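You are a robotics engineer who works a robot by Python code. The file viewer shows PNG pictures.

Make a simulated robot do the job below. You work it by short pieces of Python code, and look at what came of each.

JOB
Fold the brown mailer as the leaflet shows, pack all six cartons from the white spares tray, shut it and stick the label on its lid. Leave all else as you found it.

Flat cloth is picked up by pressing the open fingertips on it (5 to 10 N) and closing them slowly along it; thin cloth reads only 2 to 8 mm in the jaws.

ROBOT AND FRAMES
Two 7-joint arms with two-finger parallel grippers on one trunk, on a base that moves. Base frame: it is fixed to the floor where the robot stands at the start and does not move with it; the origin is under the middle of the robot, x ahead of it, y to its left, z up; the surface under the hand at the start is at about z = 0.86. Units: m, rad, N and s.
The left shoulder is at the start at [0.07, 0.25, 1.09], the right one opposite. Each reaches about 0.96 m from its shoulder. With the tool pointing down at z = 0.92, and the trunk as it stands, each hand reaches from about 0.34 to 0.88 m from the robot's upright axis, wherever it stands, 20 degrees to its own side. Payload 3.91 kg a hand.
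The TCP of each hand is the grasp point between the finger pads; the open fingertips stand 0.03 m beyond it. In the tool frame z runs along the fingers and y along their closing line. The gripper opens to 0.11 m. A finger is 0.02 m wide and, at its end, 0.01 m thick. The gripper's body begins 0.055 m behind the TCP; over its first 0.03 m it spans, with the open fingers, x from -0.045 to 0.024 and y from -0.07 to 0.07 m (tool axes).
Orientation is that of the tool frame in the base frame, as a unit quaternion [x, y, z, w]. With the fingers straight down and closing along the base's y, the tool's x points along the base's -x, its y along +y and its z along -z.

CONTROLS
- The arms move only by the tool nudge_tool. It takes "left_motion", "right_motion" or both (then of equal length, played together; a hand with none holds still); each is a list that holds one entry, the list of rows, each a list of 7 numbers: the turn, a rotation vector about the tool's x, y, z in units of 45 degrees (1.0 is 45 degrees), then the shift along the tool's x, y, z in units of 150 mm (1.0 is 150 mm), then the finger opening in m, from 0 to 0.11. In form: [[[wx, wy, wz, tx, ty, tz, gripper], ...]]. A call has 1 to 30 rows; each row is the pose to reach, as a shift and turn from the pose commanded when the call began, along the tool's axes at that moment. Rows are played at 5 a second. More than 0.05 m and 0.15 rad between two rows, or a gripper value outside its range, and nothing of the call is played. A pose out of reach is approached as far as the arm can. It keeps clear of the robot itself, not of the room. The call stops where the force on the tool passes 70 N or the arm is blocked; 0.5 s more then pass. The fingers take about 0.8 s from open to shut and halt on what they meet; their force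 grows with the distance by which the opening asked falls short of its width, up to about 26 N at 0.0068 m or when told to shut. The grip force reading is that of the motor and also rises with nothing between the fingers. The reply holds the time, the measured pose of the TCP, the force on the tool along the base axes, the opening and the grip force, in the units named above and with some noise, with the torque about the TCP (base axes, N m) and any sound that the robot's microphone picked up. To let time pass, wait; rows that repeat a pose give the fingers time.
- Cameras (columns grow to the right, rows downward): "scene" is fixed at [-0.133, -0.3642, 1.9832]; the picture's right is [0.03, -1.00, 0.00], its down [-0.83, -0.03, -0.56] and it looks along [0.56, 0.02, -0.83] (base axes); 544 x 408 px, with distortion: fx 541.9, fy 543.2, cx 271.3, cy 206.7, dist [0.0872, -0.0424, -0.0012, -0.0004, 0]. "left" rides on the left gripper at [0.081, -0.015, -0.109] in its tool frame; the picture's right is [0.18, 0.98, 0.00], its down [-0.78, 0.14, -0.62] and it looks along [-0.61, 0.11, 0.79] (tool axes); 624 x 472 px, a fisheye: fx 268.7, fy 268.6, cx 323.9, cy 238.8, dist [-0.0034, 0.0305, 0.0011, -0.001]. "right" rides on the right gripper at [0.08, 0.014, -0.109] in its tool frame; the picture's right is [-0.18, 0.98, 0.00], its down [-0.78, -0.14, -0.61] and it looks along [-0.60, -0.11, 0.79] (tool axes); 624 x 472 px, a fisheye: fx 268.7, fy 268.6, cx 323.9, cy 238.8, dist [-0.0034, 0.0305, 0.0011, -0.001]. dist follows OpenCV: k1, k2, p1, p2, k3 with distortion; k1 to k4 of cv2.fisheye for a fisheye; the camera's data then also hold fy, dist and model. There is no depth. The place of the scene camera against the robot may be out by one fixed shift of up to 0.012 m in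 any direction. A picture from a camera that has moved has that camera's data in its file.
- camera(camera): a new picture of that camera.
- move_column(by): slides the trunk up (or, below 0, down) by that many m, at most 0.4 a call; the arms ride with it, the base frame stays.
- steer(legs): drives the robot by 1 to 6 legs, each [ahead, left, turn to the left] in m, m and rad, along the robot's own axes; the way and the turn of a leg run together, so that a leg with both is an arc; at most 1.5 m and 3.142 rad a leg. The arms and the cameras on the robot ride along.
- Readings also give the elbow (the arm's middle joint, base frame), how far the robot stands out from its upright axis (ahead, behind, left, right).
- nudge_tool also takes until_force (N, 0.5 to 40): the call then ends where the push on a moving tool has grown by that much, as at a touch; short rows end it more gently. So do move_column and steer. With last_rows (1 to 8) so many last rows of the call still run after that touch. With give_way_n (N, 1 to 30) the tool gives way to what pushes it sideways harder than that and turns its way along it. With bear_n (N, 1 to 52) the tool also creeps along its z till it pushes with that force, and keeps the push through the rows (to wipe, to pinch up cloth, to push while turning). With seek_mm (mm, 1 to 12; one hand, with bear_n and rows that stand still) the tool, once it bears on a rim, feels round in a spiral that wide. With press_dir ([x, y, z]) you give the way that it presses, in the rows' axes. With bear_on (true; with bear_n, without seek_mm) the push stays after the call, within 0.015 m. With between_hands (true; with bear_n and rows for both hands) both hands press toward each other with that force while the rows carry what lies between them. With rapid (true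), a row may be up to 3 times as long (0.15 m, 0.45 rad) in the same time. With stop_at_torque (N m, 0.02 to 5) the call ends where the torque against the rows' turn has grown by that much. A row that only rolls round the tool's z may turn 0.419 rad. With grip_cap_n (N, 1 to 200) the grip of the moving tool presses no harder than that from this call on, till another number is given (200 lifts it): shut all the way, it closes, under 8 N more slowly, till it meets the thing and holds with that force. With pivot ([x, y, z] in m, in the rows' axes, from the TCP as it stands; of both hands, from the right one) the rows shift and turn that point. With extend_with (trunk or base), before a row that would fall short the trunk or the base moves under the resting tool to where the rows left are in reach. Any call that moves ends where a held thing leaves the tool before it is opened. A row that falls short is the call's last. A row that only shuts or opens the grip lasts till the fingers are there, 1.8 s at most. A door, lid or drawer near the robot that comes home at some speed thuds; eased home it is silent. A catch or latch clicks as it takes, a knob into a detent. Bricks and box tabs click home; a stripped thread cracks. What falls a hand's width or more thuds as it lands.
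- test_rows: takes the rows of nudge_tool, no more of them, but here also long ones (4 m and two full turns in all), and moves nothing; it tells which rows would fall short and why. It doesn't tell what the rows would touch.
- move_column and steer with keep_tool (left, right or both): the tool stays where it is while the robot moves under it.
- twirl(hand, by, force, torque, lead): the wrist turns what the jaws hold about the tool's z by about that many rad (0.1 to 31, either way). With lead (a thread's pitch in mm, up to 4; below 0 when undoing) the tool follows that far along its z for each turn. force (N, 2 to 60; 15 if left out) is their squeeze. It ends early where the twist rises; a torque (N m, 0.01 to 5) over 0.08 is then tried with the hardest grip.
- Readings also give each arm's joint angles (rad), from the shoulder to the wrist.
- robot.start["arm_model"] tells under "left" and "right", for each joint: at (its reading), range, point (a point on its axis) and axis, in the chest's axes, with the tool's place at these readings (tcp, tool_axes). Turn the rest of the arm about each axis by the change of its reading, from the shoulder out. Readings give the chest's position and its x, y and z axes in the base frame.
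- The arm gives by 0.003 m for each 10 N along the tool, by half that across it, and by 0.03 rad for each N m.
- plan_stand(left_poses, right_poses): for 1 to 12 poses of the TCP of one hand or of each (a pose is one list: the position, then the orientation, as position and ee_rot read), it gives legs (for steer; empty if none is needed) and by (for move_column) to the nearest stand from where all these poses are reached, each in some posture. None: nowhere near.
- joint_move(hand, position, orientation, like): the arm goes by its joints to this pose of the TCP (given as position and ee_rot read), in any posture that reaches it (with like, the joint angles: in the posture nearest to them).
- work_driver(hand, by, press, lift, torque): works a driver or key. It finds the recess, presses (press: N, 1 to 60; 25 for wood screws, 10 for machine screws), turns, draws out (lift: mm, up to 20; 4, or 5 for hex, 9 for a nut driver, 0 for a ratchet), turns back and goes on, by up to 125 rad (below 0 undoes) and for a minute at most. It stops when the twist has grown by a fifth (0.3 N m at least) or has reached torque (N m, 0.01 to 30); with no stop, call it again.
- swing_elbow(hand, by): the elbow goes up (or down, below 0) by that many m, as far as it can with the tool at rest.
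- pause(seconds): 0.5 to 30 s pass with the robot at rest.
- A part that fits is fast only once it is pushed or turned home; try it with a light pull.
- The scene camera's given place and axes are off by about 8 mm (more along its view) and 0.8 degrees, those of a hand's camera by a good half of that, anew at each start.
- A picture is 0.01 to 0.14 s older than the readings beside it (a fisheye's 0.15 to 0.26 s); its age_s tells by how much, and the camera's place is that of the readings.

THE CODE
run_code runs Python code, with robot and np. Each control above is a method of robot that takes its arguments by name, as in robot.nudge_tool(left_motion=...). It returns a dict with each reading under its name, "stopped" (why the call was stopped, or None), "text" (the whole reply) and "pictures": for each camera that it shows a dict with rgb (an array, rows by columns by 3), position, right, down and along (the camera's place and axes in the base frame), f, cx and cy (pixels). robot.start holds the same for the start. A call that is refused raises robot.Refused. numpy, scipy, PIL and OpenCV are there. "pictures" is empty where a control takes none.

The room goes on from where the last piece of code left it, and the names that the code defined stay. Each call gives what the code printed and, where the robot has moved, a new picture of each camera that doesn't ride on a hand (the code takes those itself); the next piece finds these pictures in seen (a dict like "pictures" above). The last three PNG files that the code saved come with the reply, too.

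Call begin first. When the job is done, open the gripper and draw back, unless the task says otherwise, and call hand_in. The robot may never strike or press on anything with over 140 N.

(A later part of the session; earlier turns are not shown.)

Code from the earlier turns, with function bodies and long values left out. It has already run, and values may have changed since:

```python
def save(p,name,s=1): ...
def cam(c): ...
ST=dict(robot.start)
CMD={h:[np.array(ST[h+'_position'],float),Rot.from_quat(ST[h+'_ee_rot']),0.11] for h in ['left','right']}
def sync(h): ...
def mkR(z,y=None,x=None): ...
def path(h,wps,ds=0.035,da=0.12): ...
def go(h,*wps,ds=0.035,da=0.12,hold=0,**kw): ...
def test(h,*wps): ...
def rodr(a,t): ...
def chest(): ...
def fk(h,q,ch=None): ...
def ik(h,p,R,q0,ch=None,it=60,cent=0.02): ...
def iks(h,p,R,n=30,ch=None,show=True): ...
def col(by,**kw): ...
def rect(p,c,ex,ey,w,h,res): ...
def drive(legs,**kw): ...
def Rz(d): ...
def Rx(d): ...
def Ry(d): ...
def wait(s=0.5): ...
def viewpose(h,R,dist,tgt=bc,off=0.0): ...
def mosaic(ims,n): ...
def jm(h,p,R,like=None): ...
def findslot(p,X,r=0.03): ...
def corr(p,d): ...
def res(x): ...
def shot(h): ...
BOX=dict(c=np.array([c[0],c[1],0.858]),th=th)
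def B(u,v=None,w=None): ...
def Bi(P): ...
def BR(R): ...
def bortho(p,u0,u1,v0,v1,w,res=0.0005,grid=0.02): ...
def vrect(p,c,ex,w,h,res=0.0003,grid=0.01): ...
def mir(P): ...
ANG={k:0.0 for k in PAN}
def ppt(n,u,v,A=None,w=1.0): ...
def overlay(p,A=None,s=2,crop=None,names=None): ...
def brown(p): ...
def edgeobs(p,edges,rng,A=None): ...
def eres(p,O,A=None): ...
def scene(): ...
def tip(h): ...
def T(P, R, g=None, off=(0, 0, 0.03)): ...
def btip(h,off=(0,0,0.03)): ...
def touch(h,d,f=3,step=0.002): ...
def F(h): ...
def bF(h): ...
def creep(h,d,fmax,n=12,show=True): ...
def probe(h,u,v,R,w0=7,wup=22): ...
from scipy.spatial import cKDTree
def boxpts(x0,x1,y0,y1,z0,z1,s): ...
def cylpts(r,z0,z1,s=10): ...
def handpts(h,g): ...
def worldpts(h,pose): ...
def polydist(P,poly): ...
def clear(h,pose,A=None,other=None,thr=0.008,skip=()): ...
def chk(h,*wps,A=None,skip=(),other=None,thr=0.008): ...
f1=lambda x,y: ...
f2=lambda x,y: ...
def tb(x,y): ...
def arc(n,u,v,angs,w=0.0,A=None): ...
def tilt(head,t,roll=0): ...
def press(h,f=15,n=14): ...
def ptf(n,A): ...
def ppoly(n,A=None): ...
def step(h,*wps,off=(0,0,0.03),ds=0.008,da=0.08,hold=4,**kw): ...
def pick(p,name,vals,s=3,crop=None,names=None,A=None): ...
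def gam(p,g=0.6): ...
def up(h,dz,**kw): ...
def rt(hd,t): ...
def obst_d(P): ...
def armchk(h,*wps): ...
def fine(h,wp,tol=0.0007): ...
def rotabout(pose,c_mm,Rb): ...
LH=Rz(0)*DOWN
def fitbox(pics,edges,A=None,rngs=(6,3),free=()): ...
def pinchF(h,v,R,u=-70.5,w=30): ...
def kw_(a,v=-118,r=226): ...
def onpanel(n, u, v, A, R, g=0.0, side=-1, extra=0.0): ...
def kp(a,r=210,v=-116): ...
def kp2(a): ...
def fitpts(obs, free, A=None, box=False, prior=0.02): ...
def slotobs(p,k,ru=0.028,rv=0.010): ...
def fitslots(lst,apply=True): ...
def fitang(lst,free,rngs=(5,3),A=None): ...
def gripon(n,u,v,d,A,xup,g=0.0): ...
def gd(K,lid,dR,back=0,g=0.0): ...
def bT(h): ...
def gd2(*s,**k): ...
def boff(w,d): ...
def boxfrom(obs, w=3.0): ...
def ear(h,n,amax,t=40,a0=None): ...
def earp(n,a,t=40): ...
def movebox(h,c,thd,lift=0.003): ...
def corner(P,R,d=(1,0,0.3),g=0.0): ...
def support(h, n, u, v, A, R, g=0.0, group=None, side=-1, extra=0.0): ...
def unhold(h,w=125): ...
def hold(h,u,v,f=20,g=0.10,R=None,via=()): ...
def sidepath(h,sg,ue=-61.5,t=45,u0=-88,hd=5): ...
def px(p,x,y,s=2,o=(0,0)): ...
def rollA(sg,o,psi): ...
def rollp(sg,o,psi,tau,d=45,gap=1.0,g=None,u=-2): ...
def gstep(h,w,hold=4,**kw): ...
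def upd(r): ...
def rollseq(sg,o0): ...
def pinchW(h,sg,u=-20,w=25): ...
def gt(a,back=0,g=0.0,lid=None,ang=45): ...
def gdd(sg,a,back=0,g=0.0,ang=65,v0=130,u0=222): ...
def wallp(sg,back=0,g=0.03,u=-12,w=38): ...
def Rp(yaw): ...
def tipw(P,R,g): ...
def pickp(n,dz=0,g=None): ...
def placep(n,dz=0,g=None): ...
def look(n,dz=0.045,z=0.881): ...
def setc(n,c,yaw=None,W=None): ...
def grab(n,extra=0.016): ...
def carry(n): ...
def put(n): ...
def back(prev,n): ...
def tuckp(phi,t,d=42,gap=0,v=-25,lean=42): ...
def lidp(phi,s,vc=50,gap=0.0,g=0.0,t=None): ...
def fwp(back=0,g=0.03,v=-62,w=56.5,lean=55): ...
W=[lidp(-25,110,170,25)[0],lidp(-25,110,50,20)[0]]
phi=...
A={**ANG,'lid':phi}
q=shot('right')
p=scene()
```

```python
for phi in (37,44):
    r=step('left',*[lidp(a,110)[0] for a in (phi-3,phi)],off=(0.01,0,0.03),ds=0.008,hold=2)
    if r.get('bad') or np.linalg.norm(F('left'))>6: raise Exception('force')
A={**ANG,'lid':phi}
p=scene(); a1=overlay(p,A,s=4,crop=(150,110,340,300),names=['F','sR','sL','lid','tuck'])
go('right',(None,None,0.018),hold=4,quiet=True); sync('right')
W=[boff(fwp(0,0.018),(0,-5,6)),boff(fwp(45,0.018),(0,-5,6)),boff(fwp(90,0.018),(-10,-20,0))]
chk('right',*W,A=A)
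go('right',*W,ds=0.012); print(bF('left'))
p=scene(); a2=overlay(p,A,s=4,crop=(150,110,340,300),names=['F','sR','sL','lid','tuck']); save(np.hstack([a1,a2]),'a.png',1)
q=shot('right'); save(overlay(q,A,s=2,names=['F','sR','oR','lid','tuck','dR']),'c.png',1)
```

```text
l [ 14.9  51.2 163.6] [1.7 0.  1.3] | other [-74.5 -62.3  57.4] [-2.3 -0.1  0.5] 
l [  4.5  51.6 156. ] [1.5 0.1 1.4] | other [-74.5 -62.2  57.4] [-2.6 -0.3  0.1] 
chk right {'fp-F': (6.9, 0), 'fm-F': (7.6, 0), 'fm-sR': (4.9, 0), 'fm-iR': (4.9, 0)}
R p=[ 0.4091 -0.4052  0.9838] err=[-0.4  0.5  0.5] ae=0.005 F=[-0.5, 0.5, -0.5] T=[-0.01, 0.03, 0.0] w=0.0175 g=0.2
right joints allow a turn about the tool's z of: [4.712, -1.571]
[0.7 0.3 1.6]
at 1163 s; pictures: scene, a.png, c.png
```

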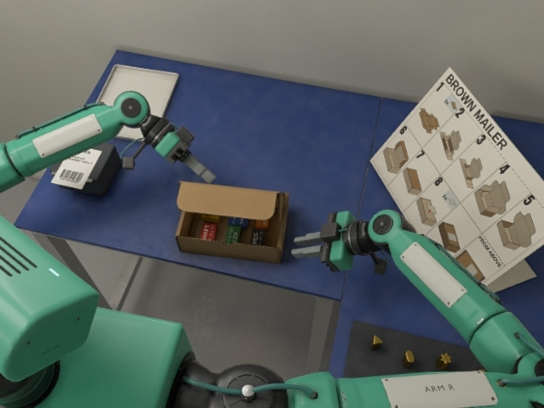

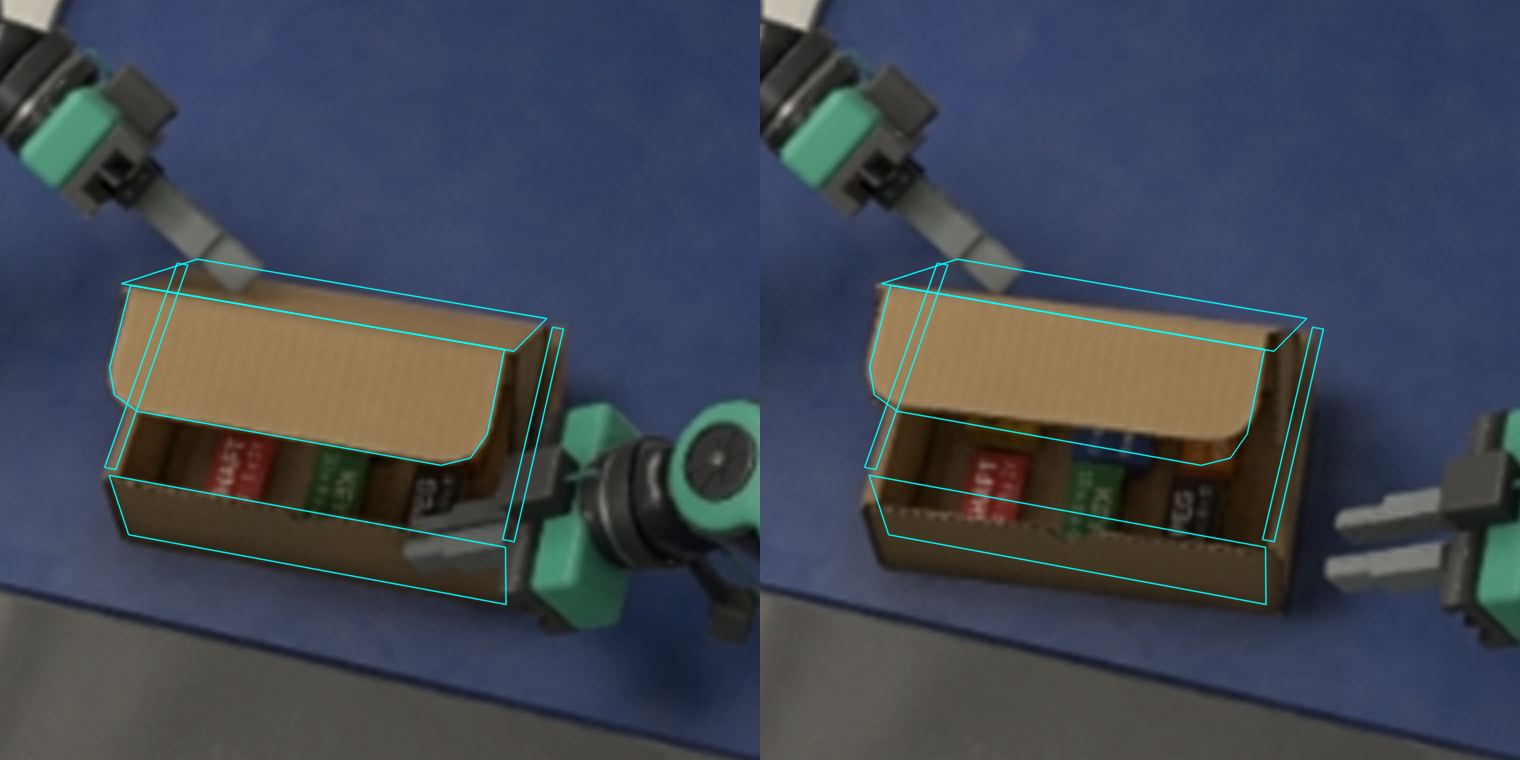

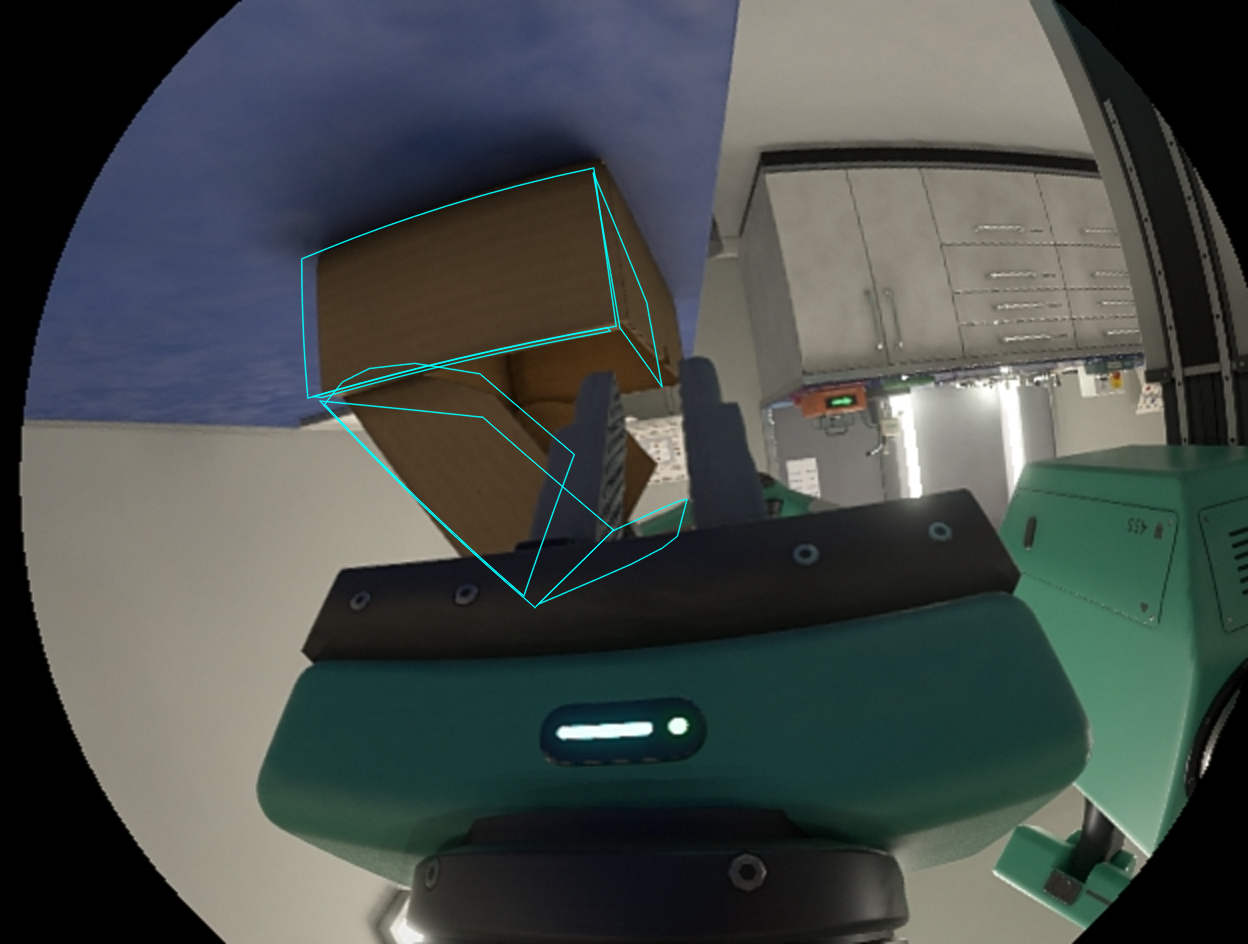

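```python
p=scene(); qr=shot('right'); ql=shot('left')
BOX0={k:np.copy(v) for k,v in BOX.items()}
ANG['lid']=39
obs=[(qr,'base',-75.5,-118,605/2,162/2),(qr,'base',75.5,-118,316/2,264/2),(qr,'oR',-75.5,-188.5,622/2,326/2),(qr,'oR',75.5,-188.5,322/2,396/2),
     (p,'base',-75.5,-118,150+524/4-.4,110+611/4-.4),(p,'base',-75.5,118,150+118/4-.4,110+567/4-.4),
     (p,'tuck',293,101,150+(888-760)/4-.4,110+285/4-.4),(p,'tuck',293,-101,150+(1267-760)/4-.4,110+328/4-.4)]
fitpts(obs,['lid'],box=True)
save(overlay(p,s=5,crop=(160,150,310,280),names=['F','sR','sL','oR','oL','lid','tuck']),'a.png',1)
save(overlay(qr,s=2,names=['F','sR','oR','lid','tuck','dR']),'b.png',1)
save(overlay(ql,s=2,names=['F','sL','oL','lid','tuck','dL']),'c.png',1)
print(btip('left',(0.01,0,0.03)))
```

```text
{'lid': 38.0} [ 0.5137 -0.2392  0.858 ] -5.81 [-3.1 -0.8 -0.7 -2.4  0.4 -2.1  0.3  0.3 -1.4  0.6 -0.6 -0.2 -1.6  0.1 -0.7 -0.2]
[ 20.2  48.2 155.9]
at 1164 s; pictures: scene, a.png, b.png, c.png
```

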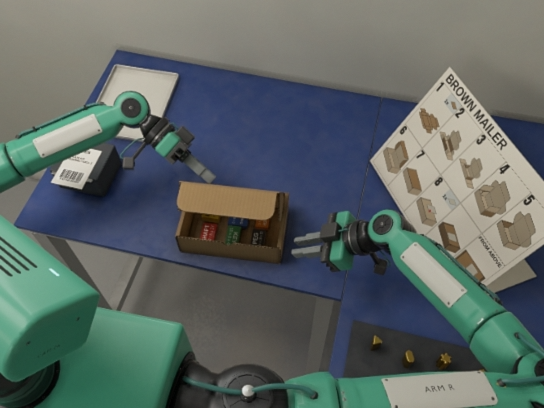

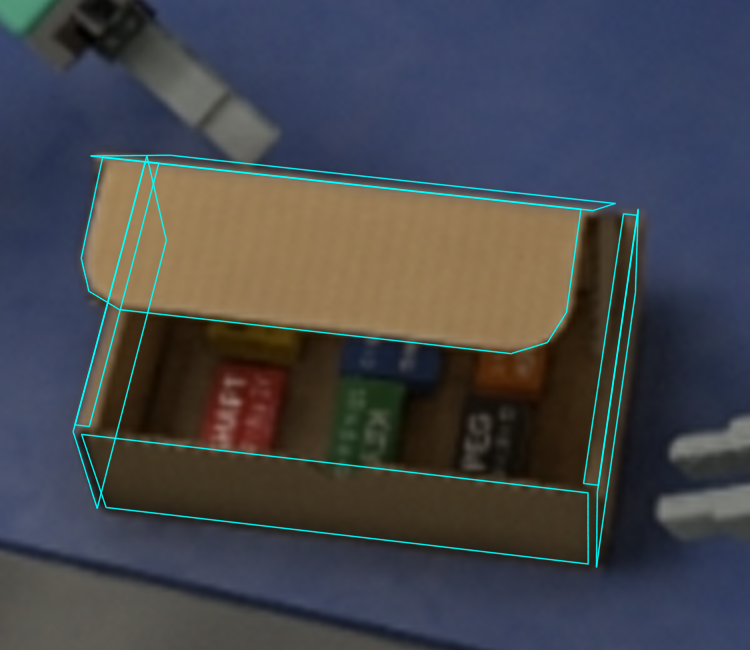

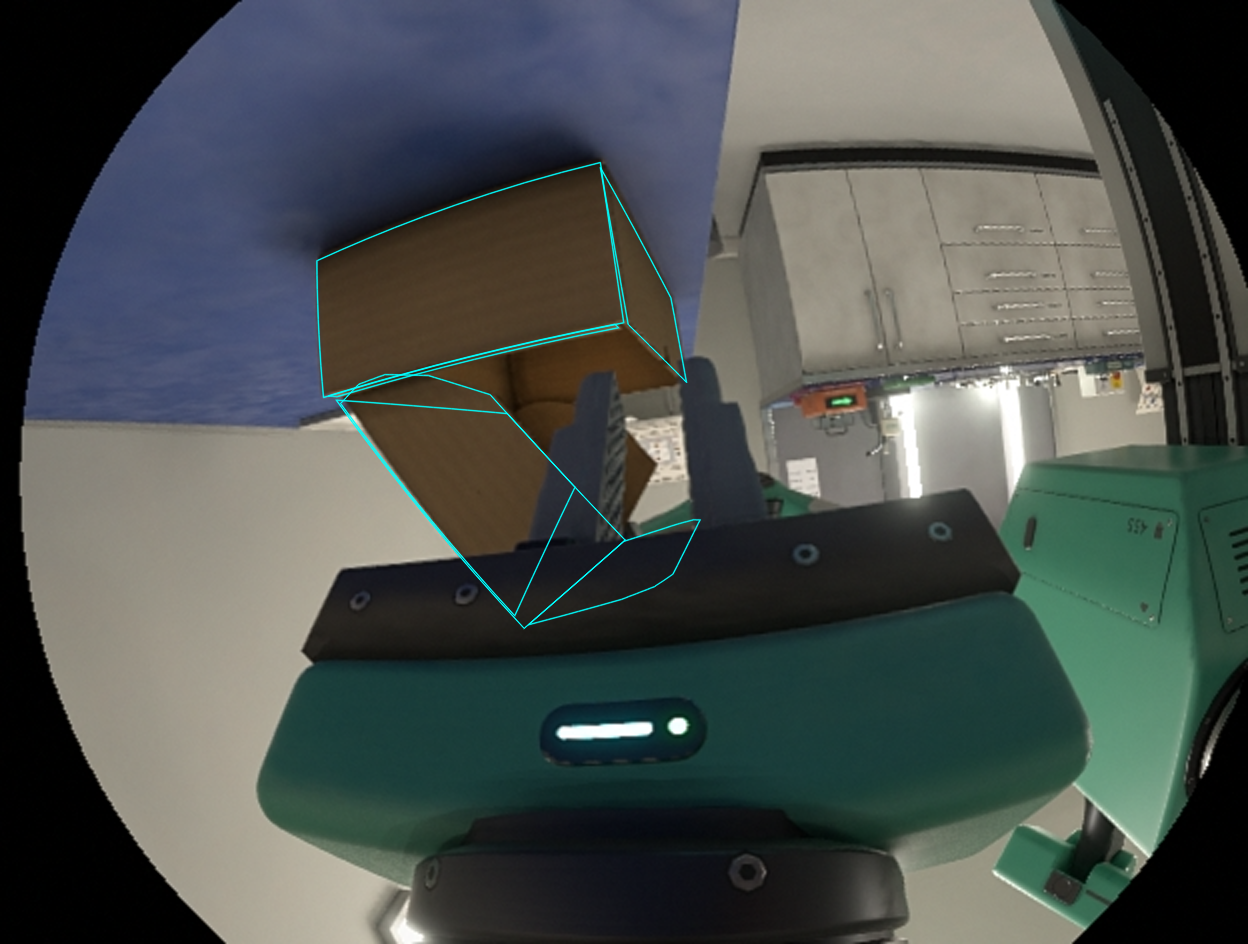

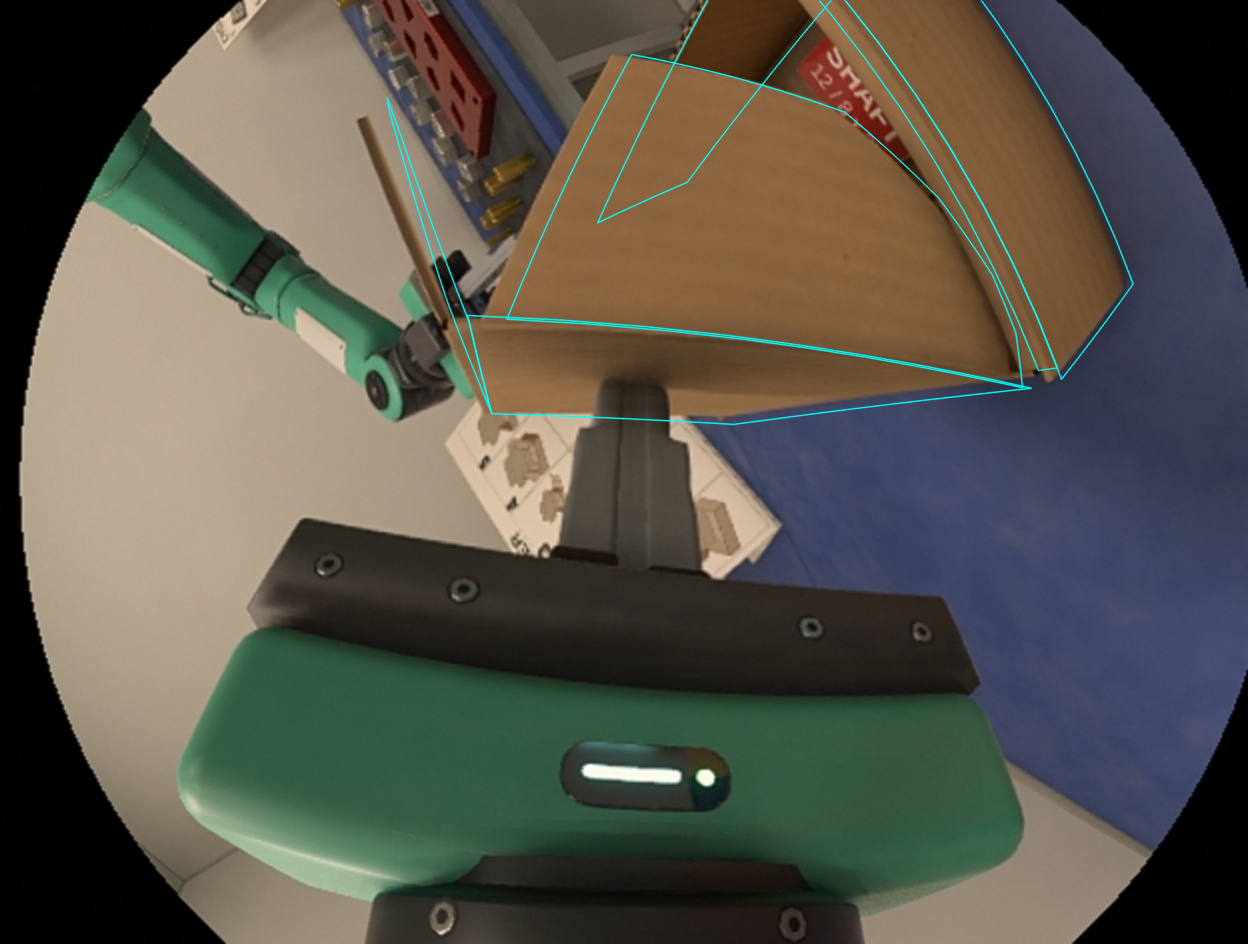

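```python
sync('left')
for phi,s in ((43,96),(48,91),(53,86),(58,80)):
    r=step('left',lidp(phi,s,48)[0],off=(0.01,0,0.03),ds=0.004,hold=2)
    if r.get('bad') or np.linalg.norm(F('left'))>8: break
ANG['lid']=phi
p=scene(); qr=shot('right'); ql=shot('left')
save(overlay(p,s=5,crop=(160,150,310,280),names=['F','sR','sL','oR','oL','lid','tuck']),'a.png',1)
save(overlay(qr,s=2,names=['F','sR','oR','lid','tuck','dR']),'b.png',1)
save(overlay(ql,s=2,names=['F','sL','oL','lid','tuck','dL']),'c.png',1)
```

```text
l [ 14.8  47.4 146. ] [ 0.8 -0.2  0.8] | other [ -85.1 -151.4  108.2] [-0.1  0.1  0.2] 
l [ 13.2  48.  139.2] [ 0.8 -0.   2.5] | other [ -85.3 -151.4  108.3] [-0.1  0.5 -0.3] 
l [ 11.1  47.6 127.6] [ 1.5 -0.2  2.8] | other [ -85.2 -151.3  108.3] [ 0.   0.3 -0.2] 
l [ 12.2  48.  119.1] [ 0.7 -0.1  3.6] | other [ -85.2 -151.3  108.2] [ 0.4 -0.3 -0. ]
at 1170 s; pictures: scene, a.png, b.png, c.png
```

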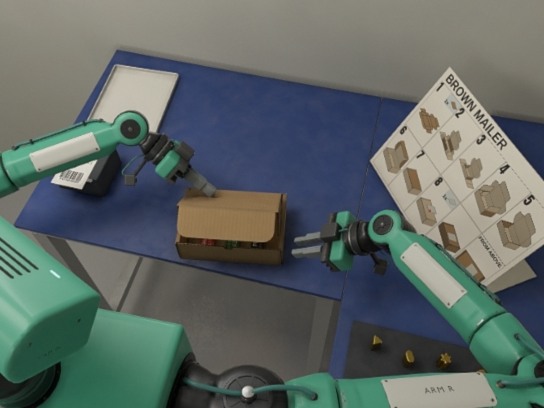

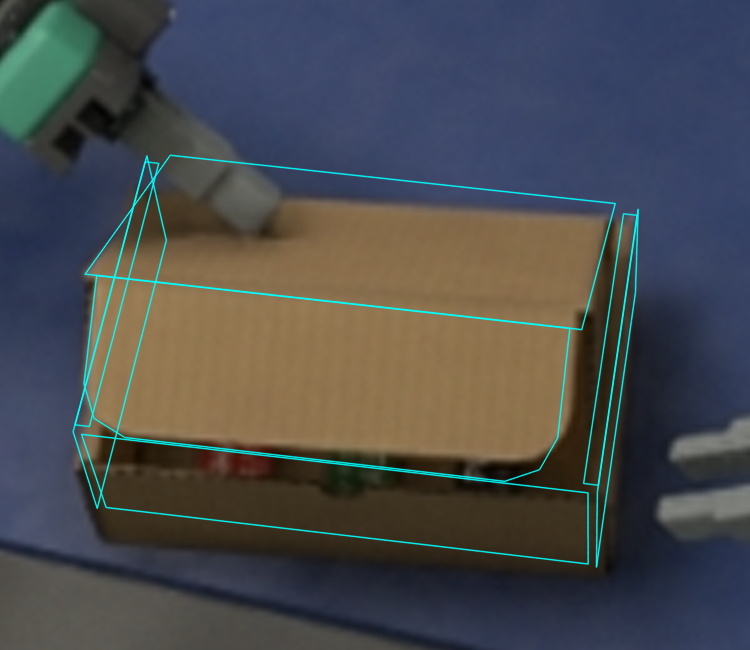

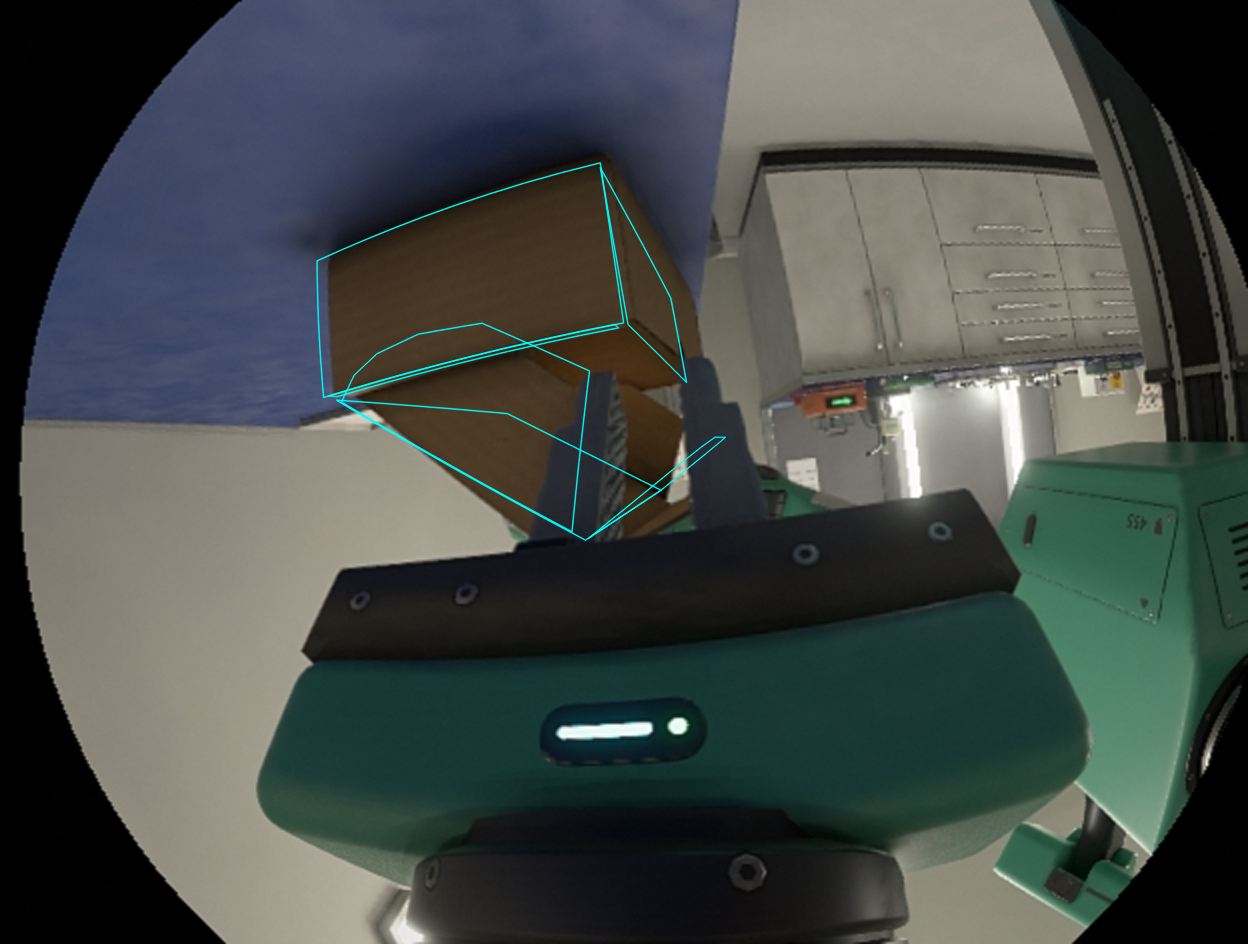

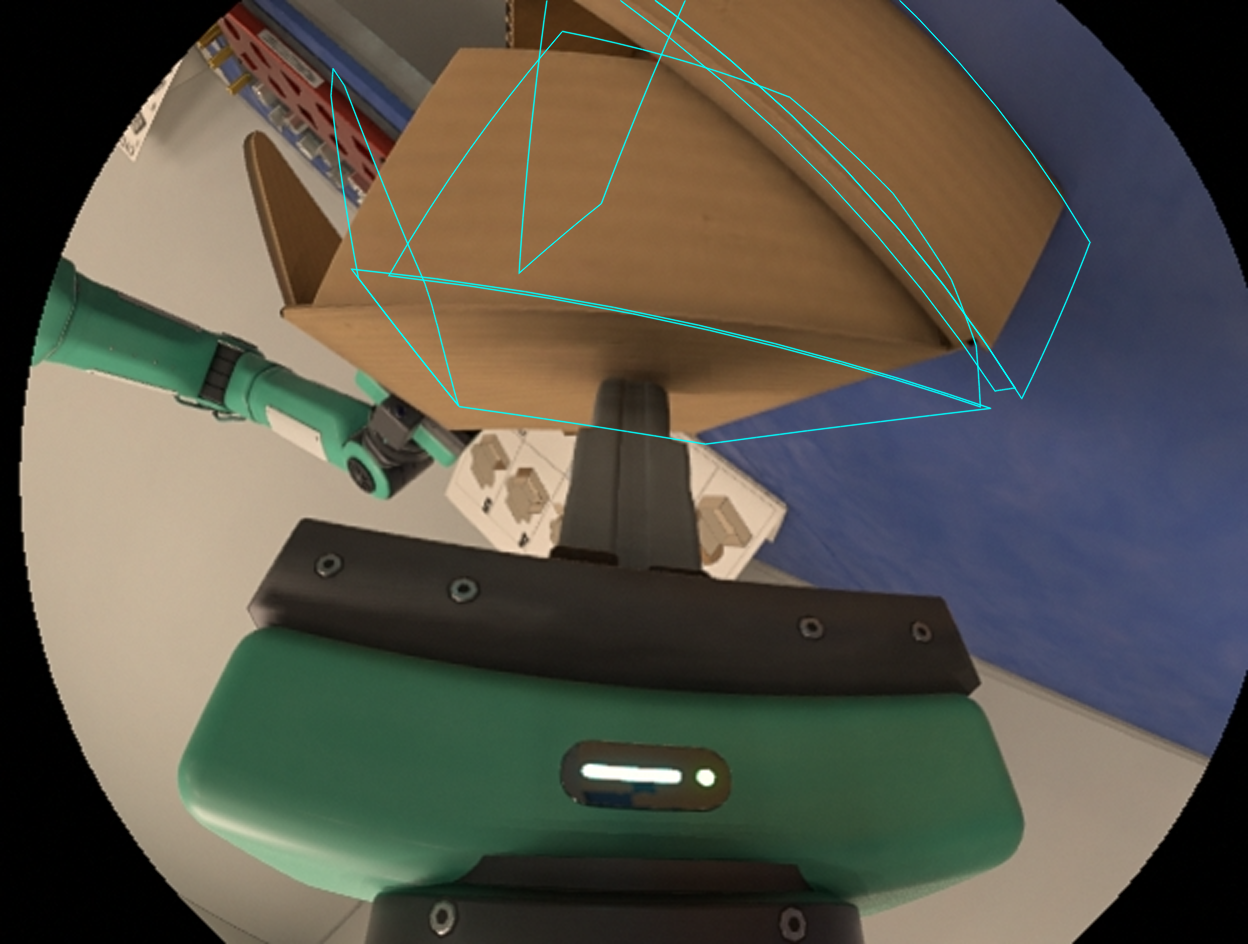

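```python
ANG['lid']=50
sp=lambda x,y:(160+x/5-.4,150+y/5-.4)
obs=[(qr,'base',-75.5,-118,606/2,156/2),(qr,'base',75.5,-118,328/2,262/2),(qr,'oR',-75.5,-188.5,630/2,320/2),(qr,'oR',75.5,-188.5,335/2,395/2),
     (p,'base',-75.5,-118,*sp(604,574)),(p,'base',-75.5,118,*sp(100,541)),(p,'oL',-75.5,188.5,*sp(76,465)),
     (p,'tuck',293,-101,*sp(577,310)),(ql,'lid',293,106,283/2,313/2),(ql,'oL',75.5,188.5,990/2,349/2)]
fitpts(obs,['lid'],box=True)
save(overlay(p,s=5,crop=(160,150,310,280),names=['F','sR','sL','oR','oL','lid','tuck']),'a.png',1)
print(btip('left',(0.01,0,0.03)))
def vp(phi,t,d=42,g=0.06,v=0,gap=0,go_=None):
    A={**ANG,'lid':phi,'tuck':t}
    Pt=ppt('tuck',293+d,v,A,0)*1000
    ss=np.linspace(0,120,1201); Pl=np.array([ppt('lid',293-s,v,A,0) for s in (0,120)])*1000
    Q=Pl[0]+(Pl[1]-Pl[0])*ss[:,None]/120; i=np.argmin(np.abs(np.linalg.norm(Q-Pt,axis=1)-g*1000))
    y=Pt-Q[i]; y/=np.linalg.norm(y); z=np.cross([0,-1,0],y); z=z if z[2]<0 else -z
    return T((Pt+Q[i])/2-gap*z,mkR(z,x=[0,-1,0]),g if go_ is None else go_),A
def bstop(gap=0,dz=0,g=0.07,v=0,w=38):
    z=Rx(-25).apply([0,0,-1]); z=z*np.cos(np.radians(15))+np.array([-np.sin(np.radians(15)),0,0])
    return T((77.5+gap,v,w+dz),mkR(z,x=[1,0,0]),g,off=(-0.01,0,0.03))
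print(bstop()[1].apply([0,0,1]))
q=ST['right_joint angles']
for phi,t in ((50,65),(50,72),(58,80),(60,105),(66,105),(71,103)):
    w,A=vp(phi,t); q,e,J=ik('right',w[0],w[1],q)
    print(phi,t,q.round(2),round(e,4),w[1].apply([0,0,1]).round(2),clear('right',w,A,other=CMD['left'] if phi==50 else bstop()),clear('left',bstop(),A,other=w),(ppt('tuck',359.5,0,A,0)*1000).round(1))
test('right',boff(fwp(90),(-10,-20,110)),vp(50,65,gap=60)[0],vp(50,72)[0],vp(60,105)[0],vp(71,103)[0],vp(85,90,g=0.09)[0])
test('left',boff(CMD['left'],(30,40,80)),T((140,60,170),Rz(-95)*LH),bstop(25,80),bstop(25),bstop())
```

```text
{'lid': 51.0} [ 0.5031 -0.2387  0.858 ] -2.83 [ 0.1 -1.3 -1.3 -1.9  0.7 -1.4 -0.6 -0.   0.5  0.4 -0.7 -0.1 -0.3 -0.  -0.1 -2.3  0.9 -0.1  3.4 -3.2]
[ 25.3  47.5 118.9]
[-0.2786 -0.395  -0.8754]
50 65 [ 1.7   0.57 -1.75  1.96  1.66 -1.43 -0.33] 0.0 [-0.03  0.   -1.  ] {'fp-tuck': np.float64(0.0), 'fm-lid': np.float64(0.0)} {'fp-K': np.float64(-0.4), 'fp-lid': np.float64(3.6), 'fm-K': np.float64(0.7)} [-93.7   0.  146.9]
50 72 [ 1.68  0.58 -1.73  1.98  1.59 -1.43 -0.31] 0.0 [ 0.02 -0.   -1.  ] {'fp-tuck': np.float64(0.0), 'fm-lid': np.float64(0.0)} {'fp-K': np.float64(-0.4), 'fp-lid': np.float64(3.6), 'fm-K': np.float64(0.7)} [-90.2   0.  139.5]
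58 80 [ 1.63  0.62 -1.75  2.11  1.34 -1.38 -0.17] 0.0 [ 0.19 -0.01 -0.98] {'fp-tuck': np.float64(-0.0), 'fm-lid': np.float64(-0.0)} {'fp-K': np.float64(-0.4), 'fp-lid': np.float64(3.6), 'fm-K': np.float64(0.7)} [-91.7   0.  108.6]
60 105 [ 1.58  0.61 -1.74  2.09  1.27 -1.38 -0.18] 0.0 [ 0.23 -0.01 -0.97] {'fp-tuck': np.float64(0.0), 'fm-lid': np.float64(0.0)} {'fp-K': np.float64(-0.4), 'fp-lid': np.float64(3.6), 'fm-K': np.float64(0.7)} [-68.1   0.   87.9]
66 105 [ 1.53  0.63 -1.74  2.16  1.1  -1.38 -0.1 ] 0.0 [ 0.33 -0.02 -0.95] {'fp-tuck': np.float64(0.0), 'fm-lid': np.float64(0.0)} {'fp-K': np.float64(-0.4), 'fp-lid': np.float64(3.6), 'fm-K': np.float64(0.7)} [-68.8   0.   72.7]
71 103 [ 1.48  0.64 -1.74  2.21  0.94 -1.4  -0.04] 0.0 [ 0.41 -0.02 -0.91] {'fp-F': np.float64(6.0), 'fp-tuck': np.float64(-0.0), 'fm-lid': np.float64(-0.0)} {'fp-K': np.float64(-0.4), 'fp-lid': np.float64(3.6), 'fm-K': np.float64(0.7)} [-70.5   0.   60.3]
every row is in reach
every row is in reach
at 1170 s; pictures: scene, a.png
```

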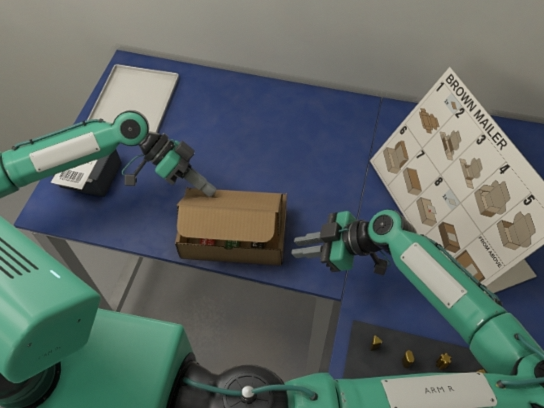

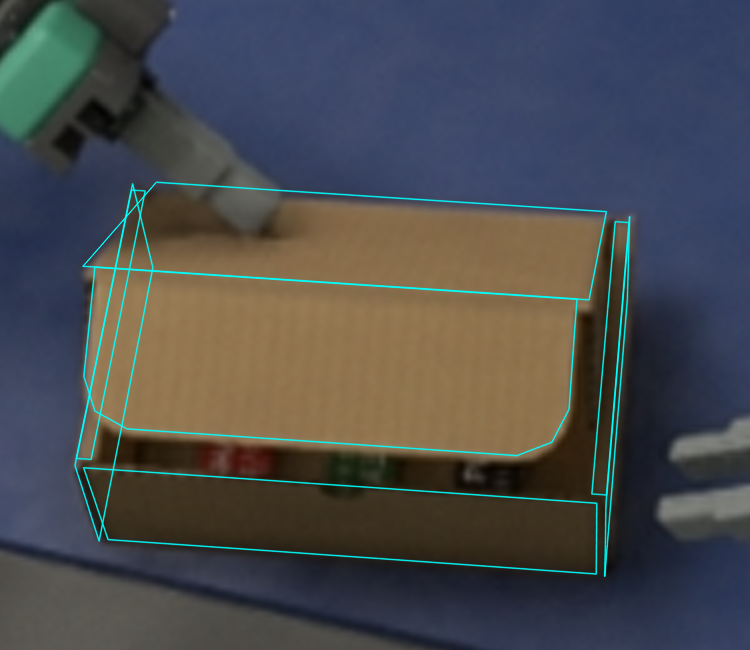

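```python
ANG['K']=90.3; ANG['lid']=48.7
sync('right'); W=[boff(fwp(90,0.06),(-10,-20,110)),vp(48.7,65,gap=70)[0],vp(48.7,65,gap=25)[0]]
c=chk('right',*W,thr=0.012)
go('right',*W,ds=0.03,da=0.1); fine('right',W[-1]); wait(0.5)
qr=shot('right'); save(overlay(qr,s=2,names=['F','sR','oR','lid','tuck','dR']),'b.png',1); save(qr,'c.png',2)
```

```text
chk right {}
R p=[ 0.4576 -0.2377  1.067 ] err=[-0.6 -1.2  0.4] ae=0.012 F=[0.6, -0.8, -0.5] T=[-0.03, 0.0, 0.01] w=0.0598 g=0.1
right joints allow a turn about the tool's z of: [3.316, -2.618]
at 1176 s; pictures: scene, b.png, c.png
```

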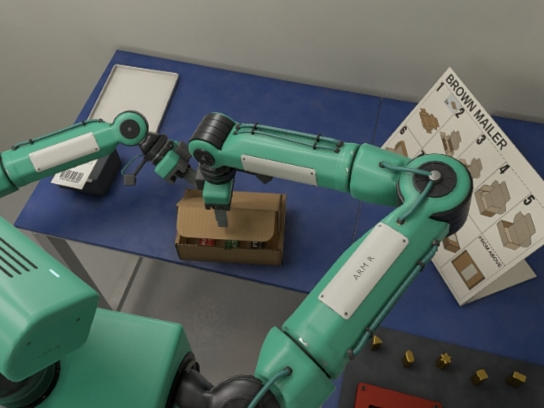

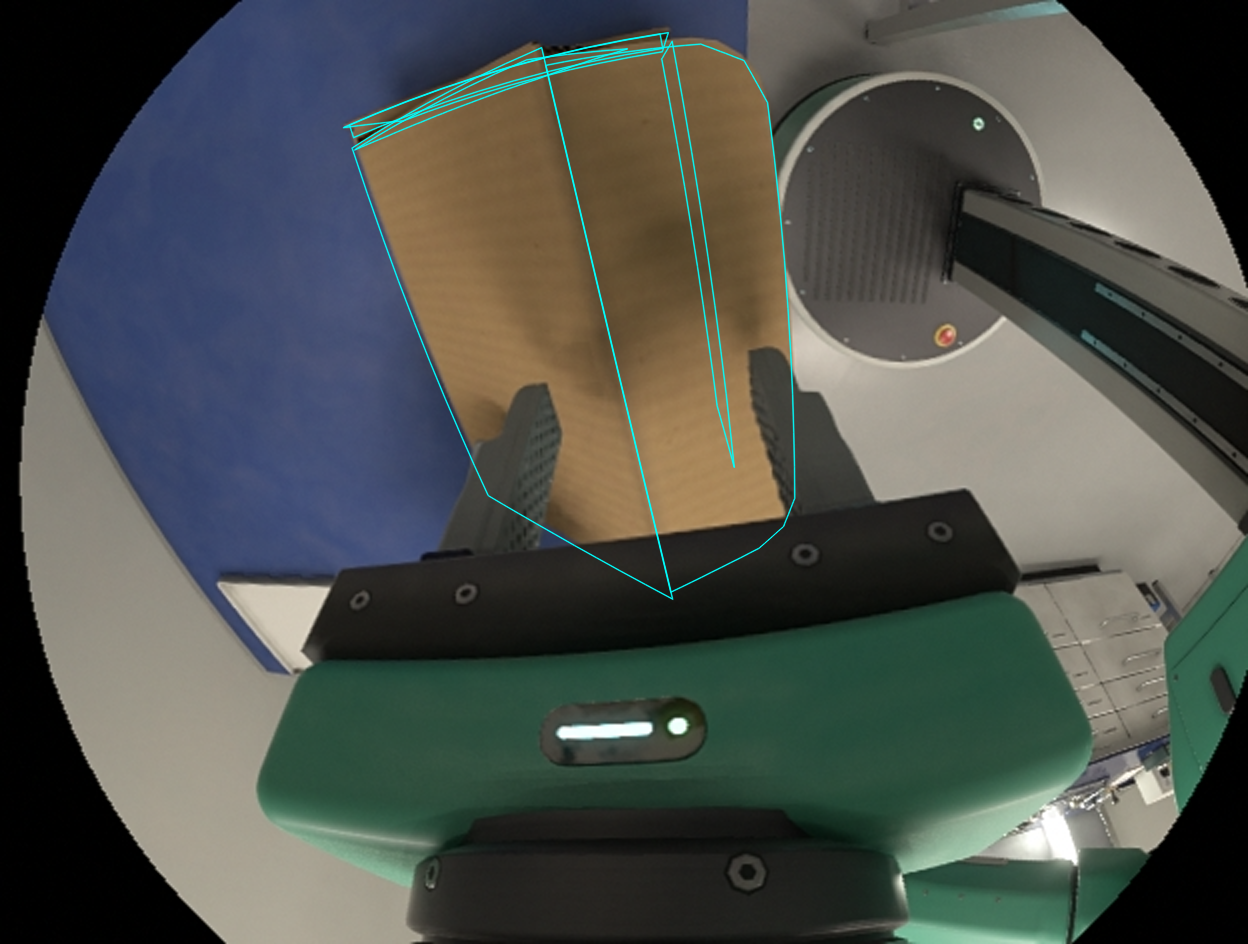

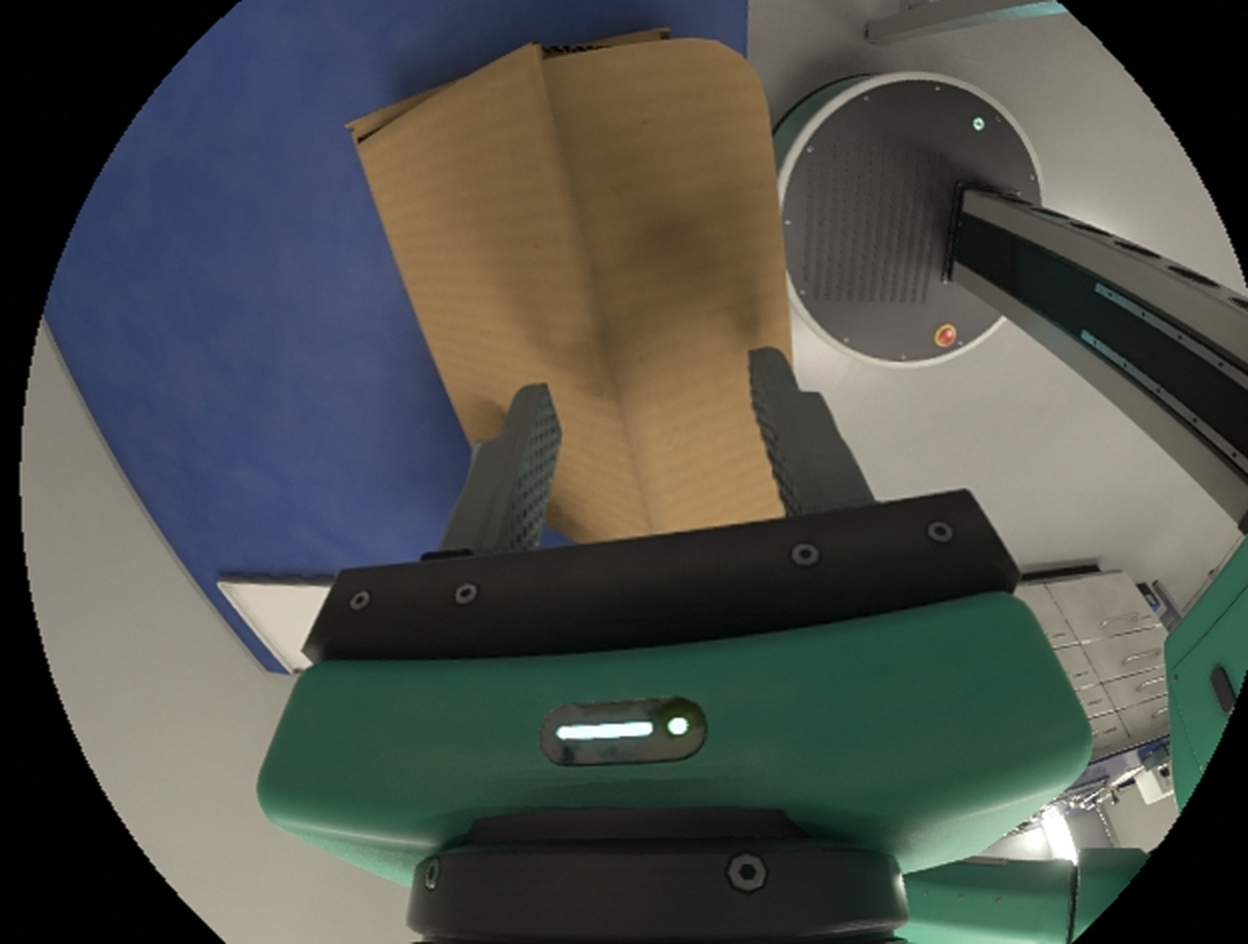

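```python
go('right',vp(48.7,65,gap=3)[0],ds=0.008,quiet=True); sync('right')
for phi,t in ((49,68),(51,73),(54,77),(56,79)):
    r=step('right',vp(phi,t)[0],ds=0.004,hold=3)
    if r.get('bad') or np.linalg.norm(F('right'))>8: break
ANG['lid']=phi; ANG['tuck']=t
qr=shot('right'); save(overlay(qr,s=1.5,names=['F','sR','oR','lid','tuck']),'b.png',1)
ql=shot('left'); save(overlay(ql,s=1.5,names=['F','sL','oL','lid','tuck','dL']),'c.png',1)
p=scene(); save(overlay(p,s=5,crop=(160,150,310,280),names=['F','sR','sL','oR','oL','lid','tuck']),'a.png',1)
```

```text
r [-45.3  -0.6 152.8] [-0.9  0.1  2.3] | other [ 28.6  42.2 124.7] [-0.   0.  -0.1] 
r [-47.7  -1.5 146. ] [-0.9  0.4  1.2] | other [ 28.7  42.2 124.8] [-0.1 -0.2 -0.3] 
r [-48.   -0.2 137.7] [-0.6  1.1  1.9] | other [ 28.7  42.4 124.8] [0.  0.2 0.1] 
r [-51.5  -0.5 131.7] [-1.   0.5  0.7] | other [ 28.7  42.2 124.8] [ 0.3  0.  -0. ]
at 1183 s; pictures: scene, b.png, c.png, a.png
```

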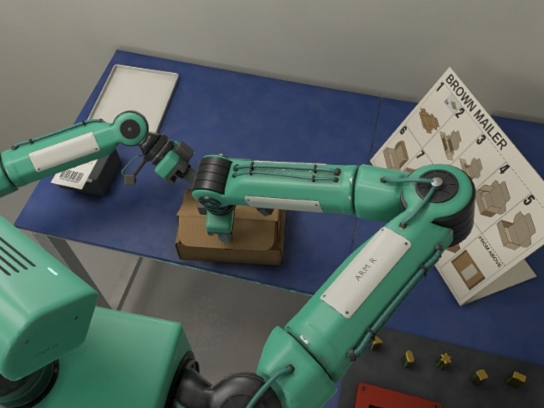

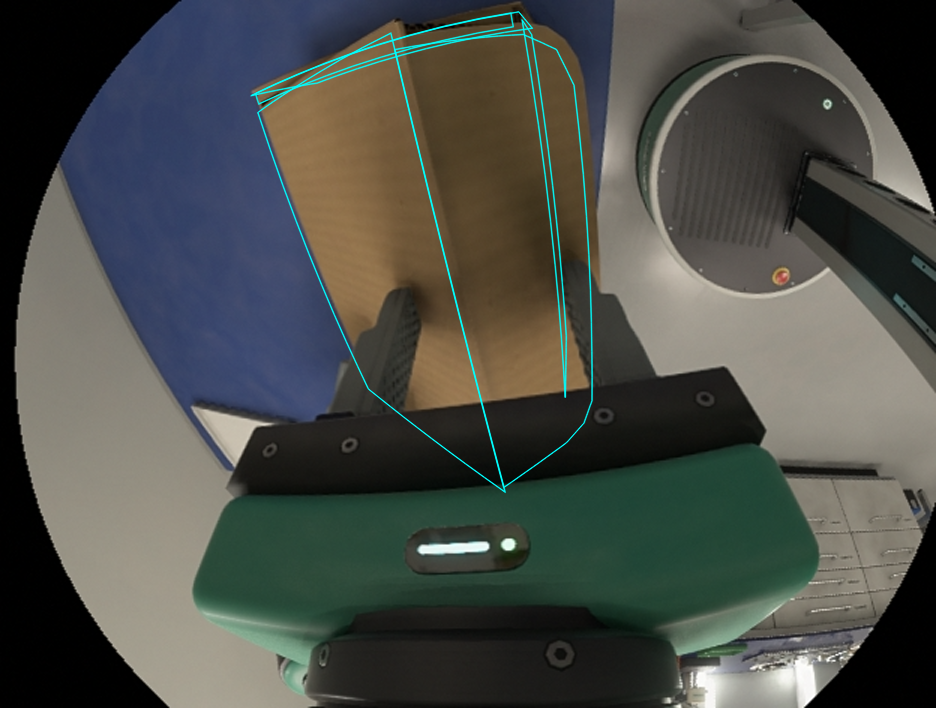

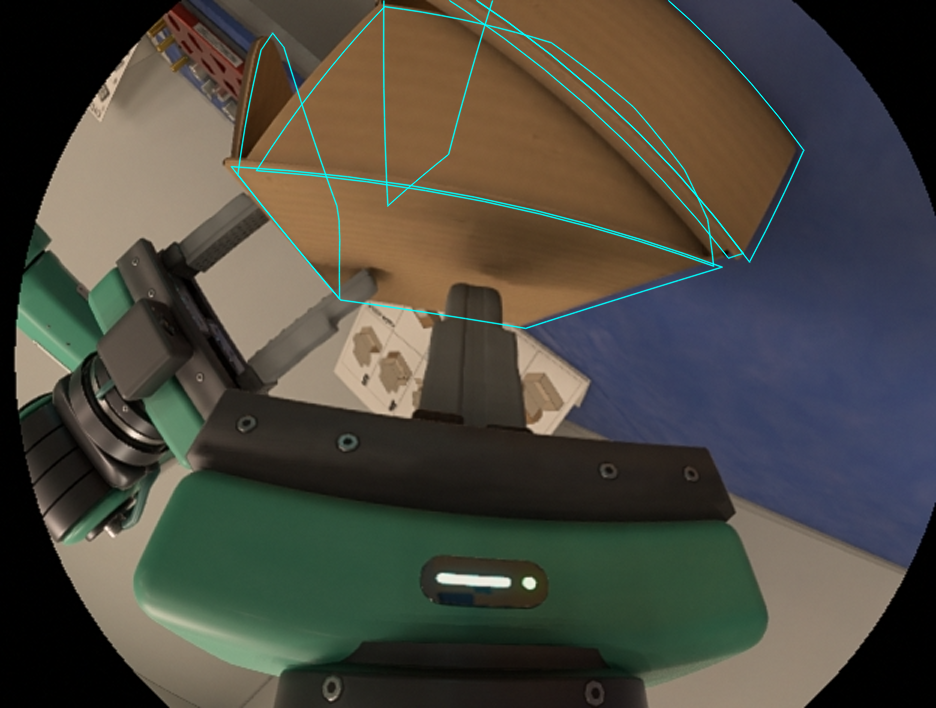

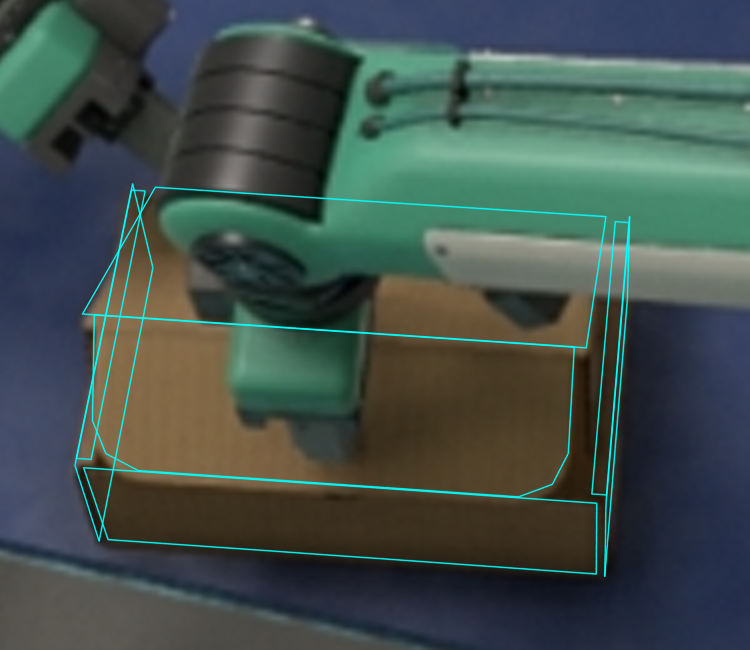

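```python
sync('left')
W=[boff(CMD['left'],(30,50,50)),T((170,110,190),Rz(-110)*LH,0.07),bstop(45,80),bstop(25)]
c=chk('left',*W,thr=0.015); test('left',*W)
qq=ST['left_joint angles']; JR=fk('right',np.array(ST['right_joint angles']),chest())[2]; pr=np.vstack([np.linspace(JR[i],JR[i+1],10) for i in range(2,len(JR)-1)])
dm=[]
for P in path('left',W,0.03,0.2):
    qq,e,JL=ik('left',P[0],P[1],qq); pl=np.vstack([np.linspace(JL[i],JL[i+1],10) for i in range(2,len(JL)-1)]); dm.append(cKDTree(pl).query(pr)[0].min())
print(np.round(dm,2),qq.round(2))
if not any(v[0]<8 for v in c.values()) and min(dm)>0.14:
    go('left',*W,ds=0.025,da=0.12); fine('left',W[-1]); wait(0.5)
    ql=shot('left'); save(overlay(ql,s=2,names=['K','sL','sR','oL','lid']),'c.png',1)
```

```text
chk left {'fm-table': (12.3, 46)}
every row is in reach
[0.26 0.28 0.29 0.29 0.29 0.29 0.29 0.29 0.28 0.28 0.27 0.27 0.27 0.27 0.27 0.27 0.27 0.27 0.27] [ 1.2   0.13 -1.33  1.02  1.63 -1.35 -2.28]
L p=[ 0.624  -0.2317  0.9202] err=[0.5 1.8 0.3] ae=0.005 F=[-0.2, 1.0, -0.2] T=[0.01, 0.0, 0.01] w=0.0699 g=0.1
left joints allow a turn about the tool's z of: [0.698, -5.236]
at 1192 s; pictures: scene, c.png
```

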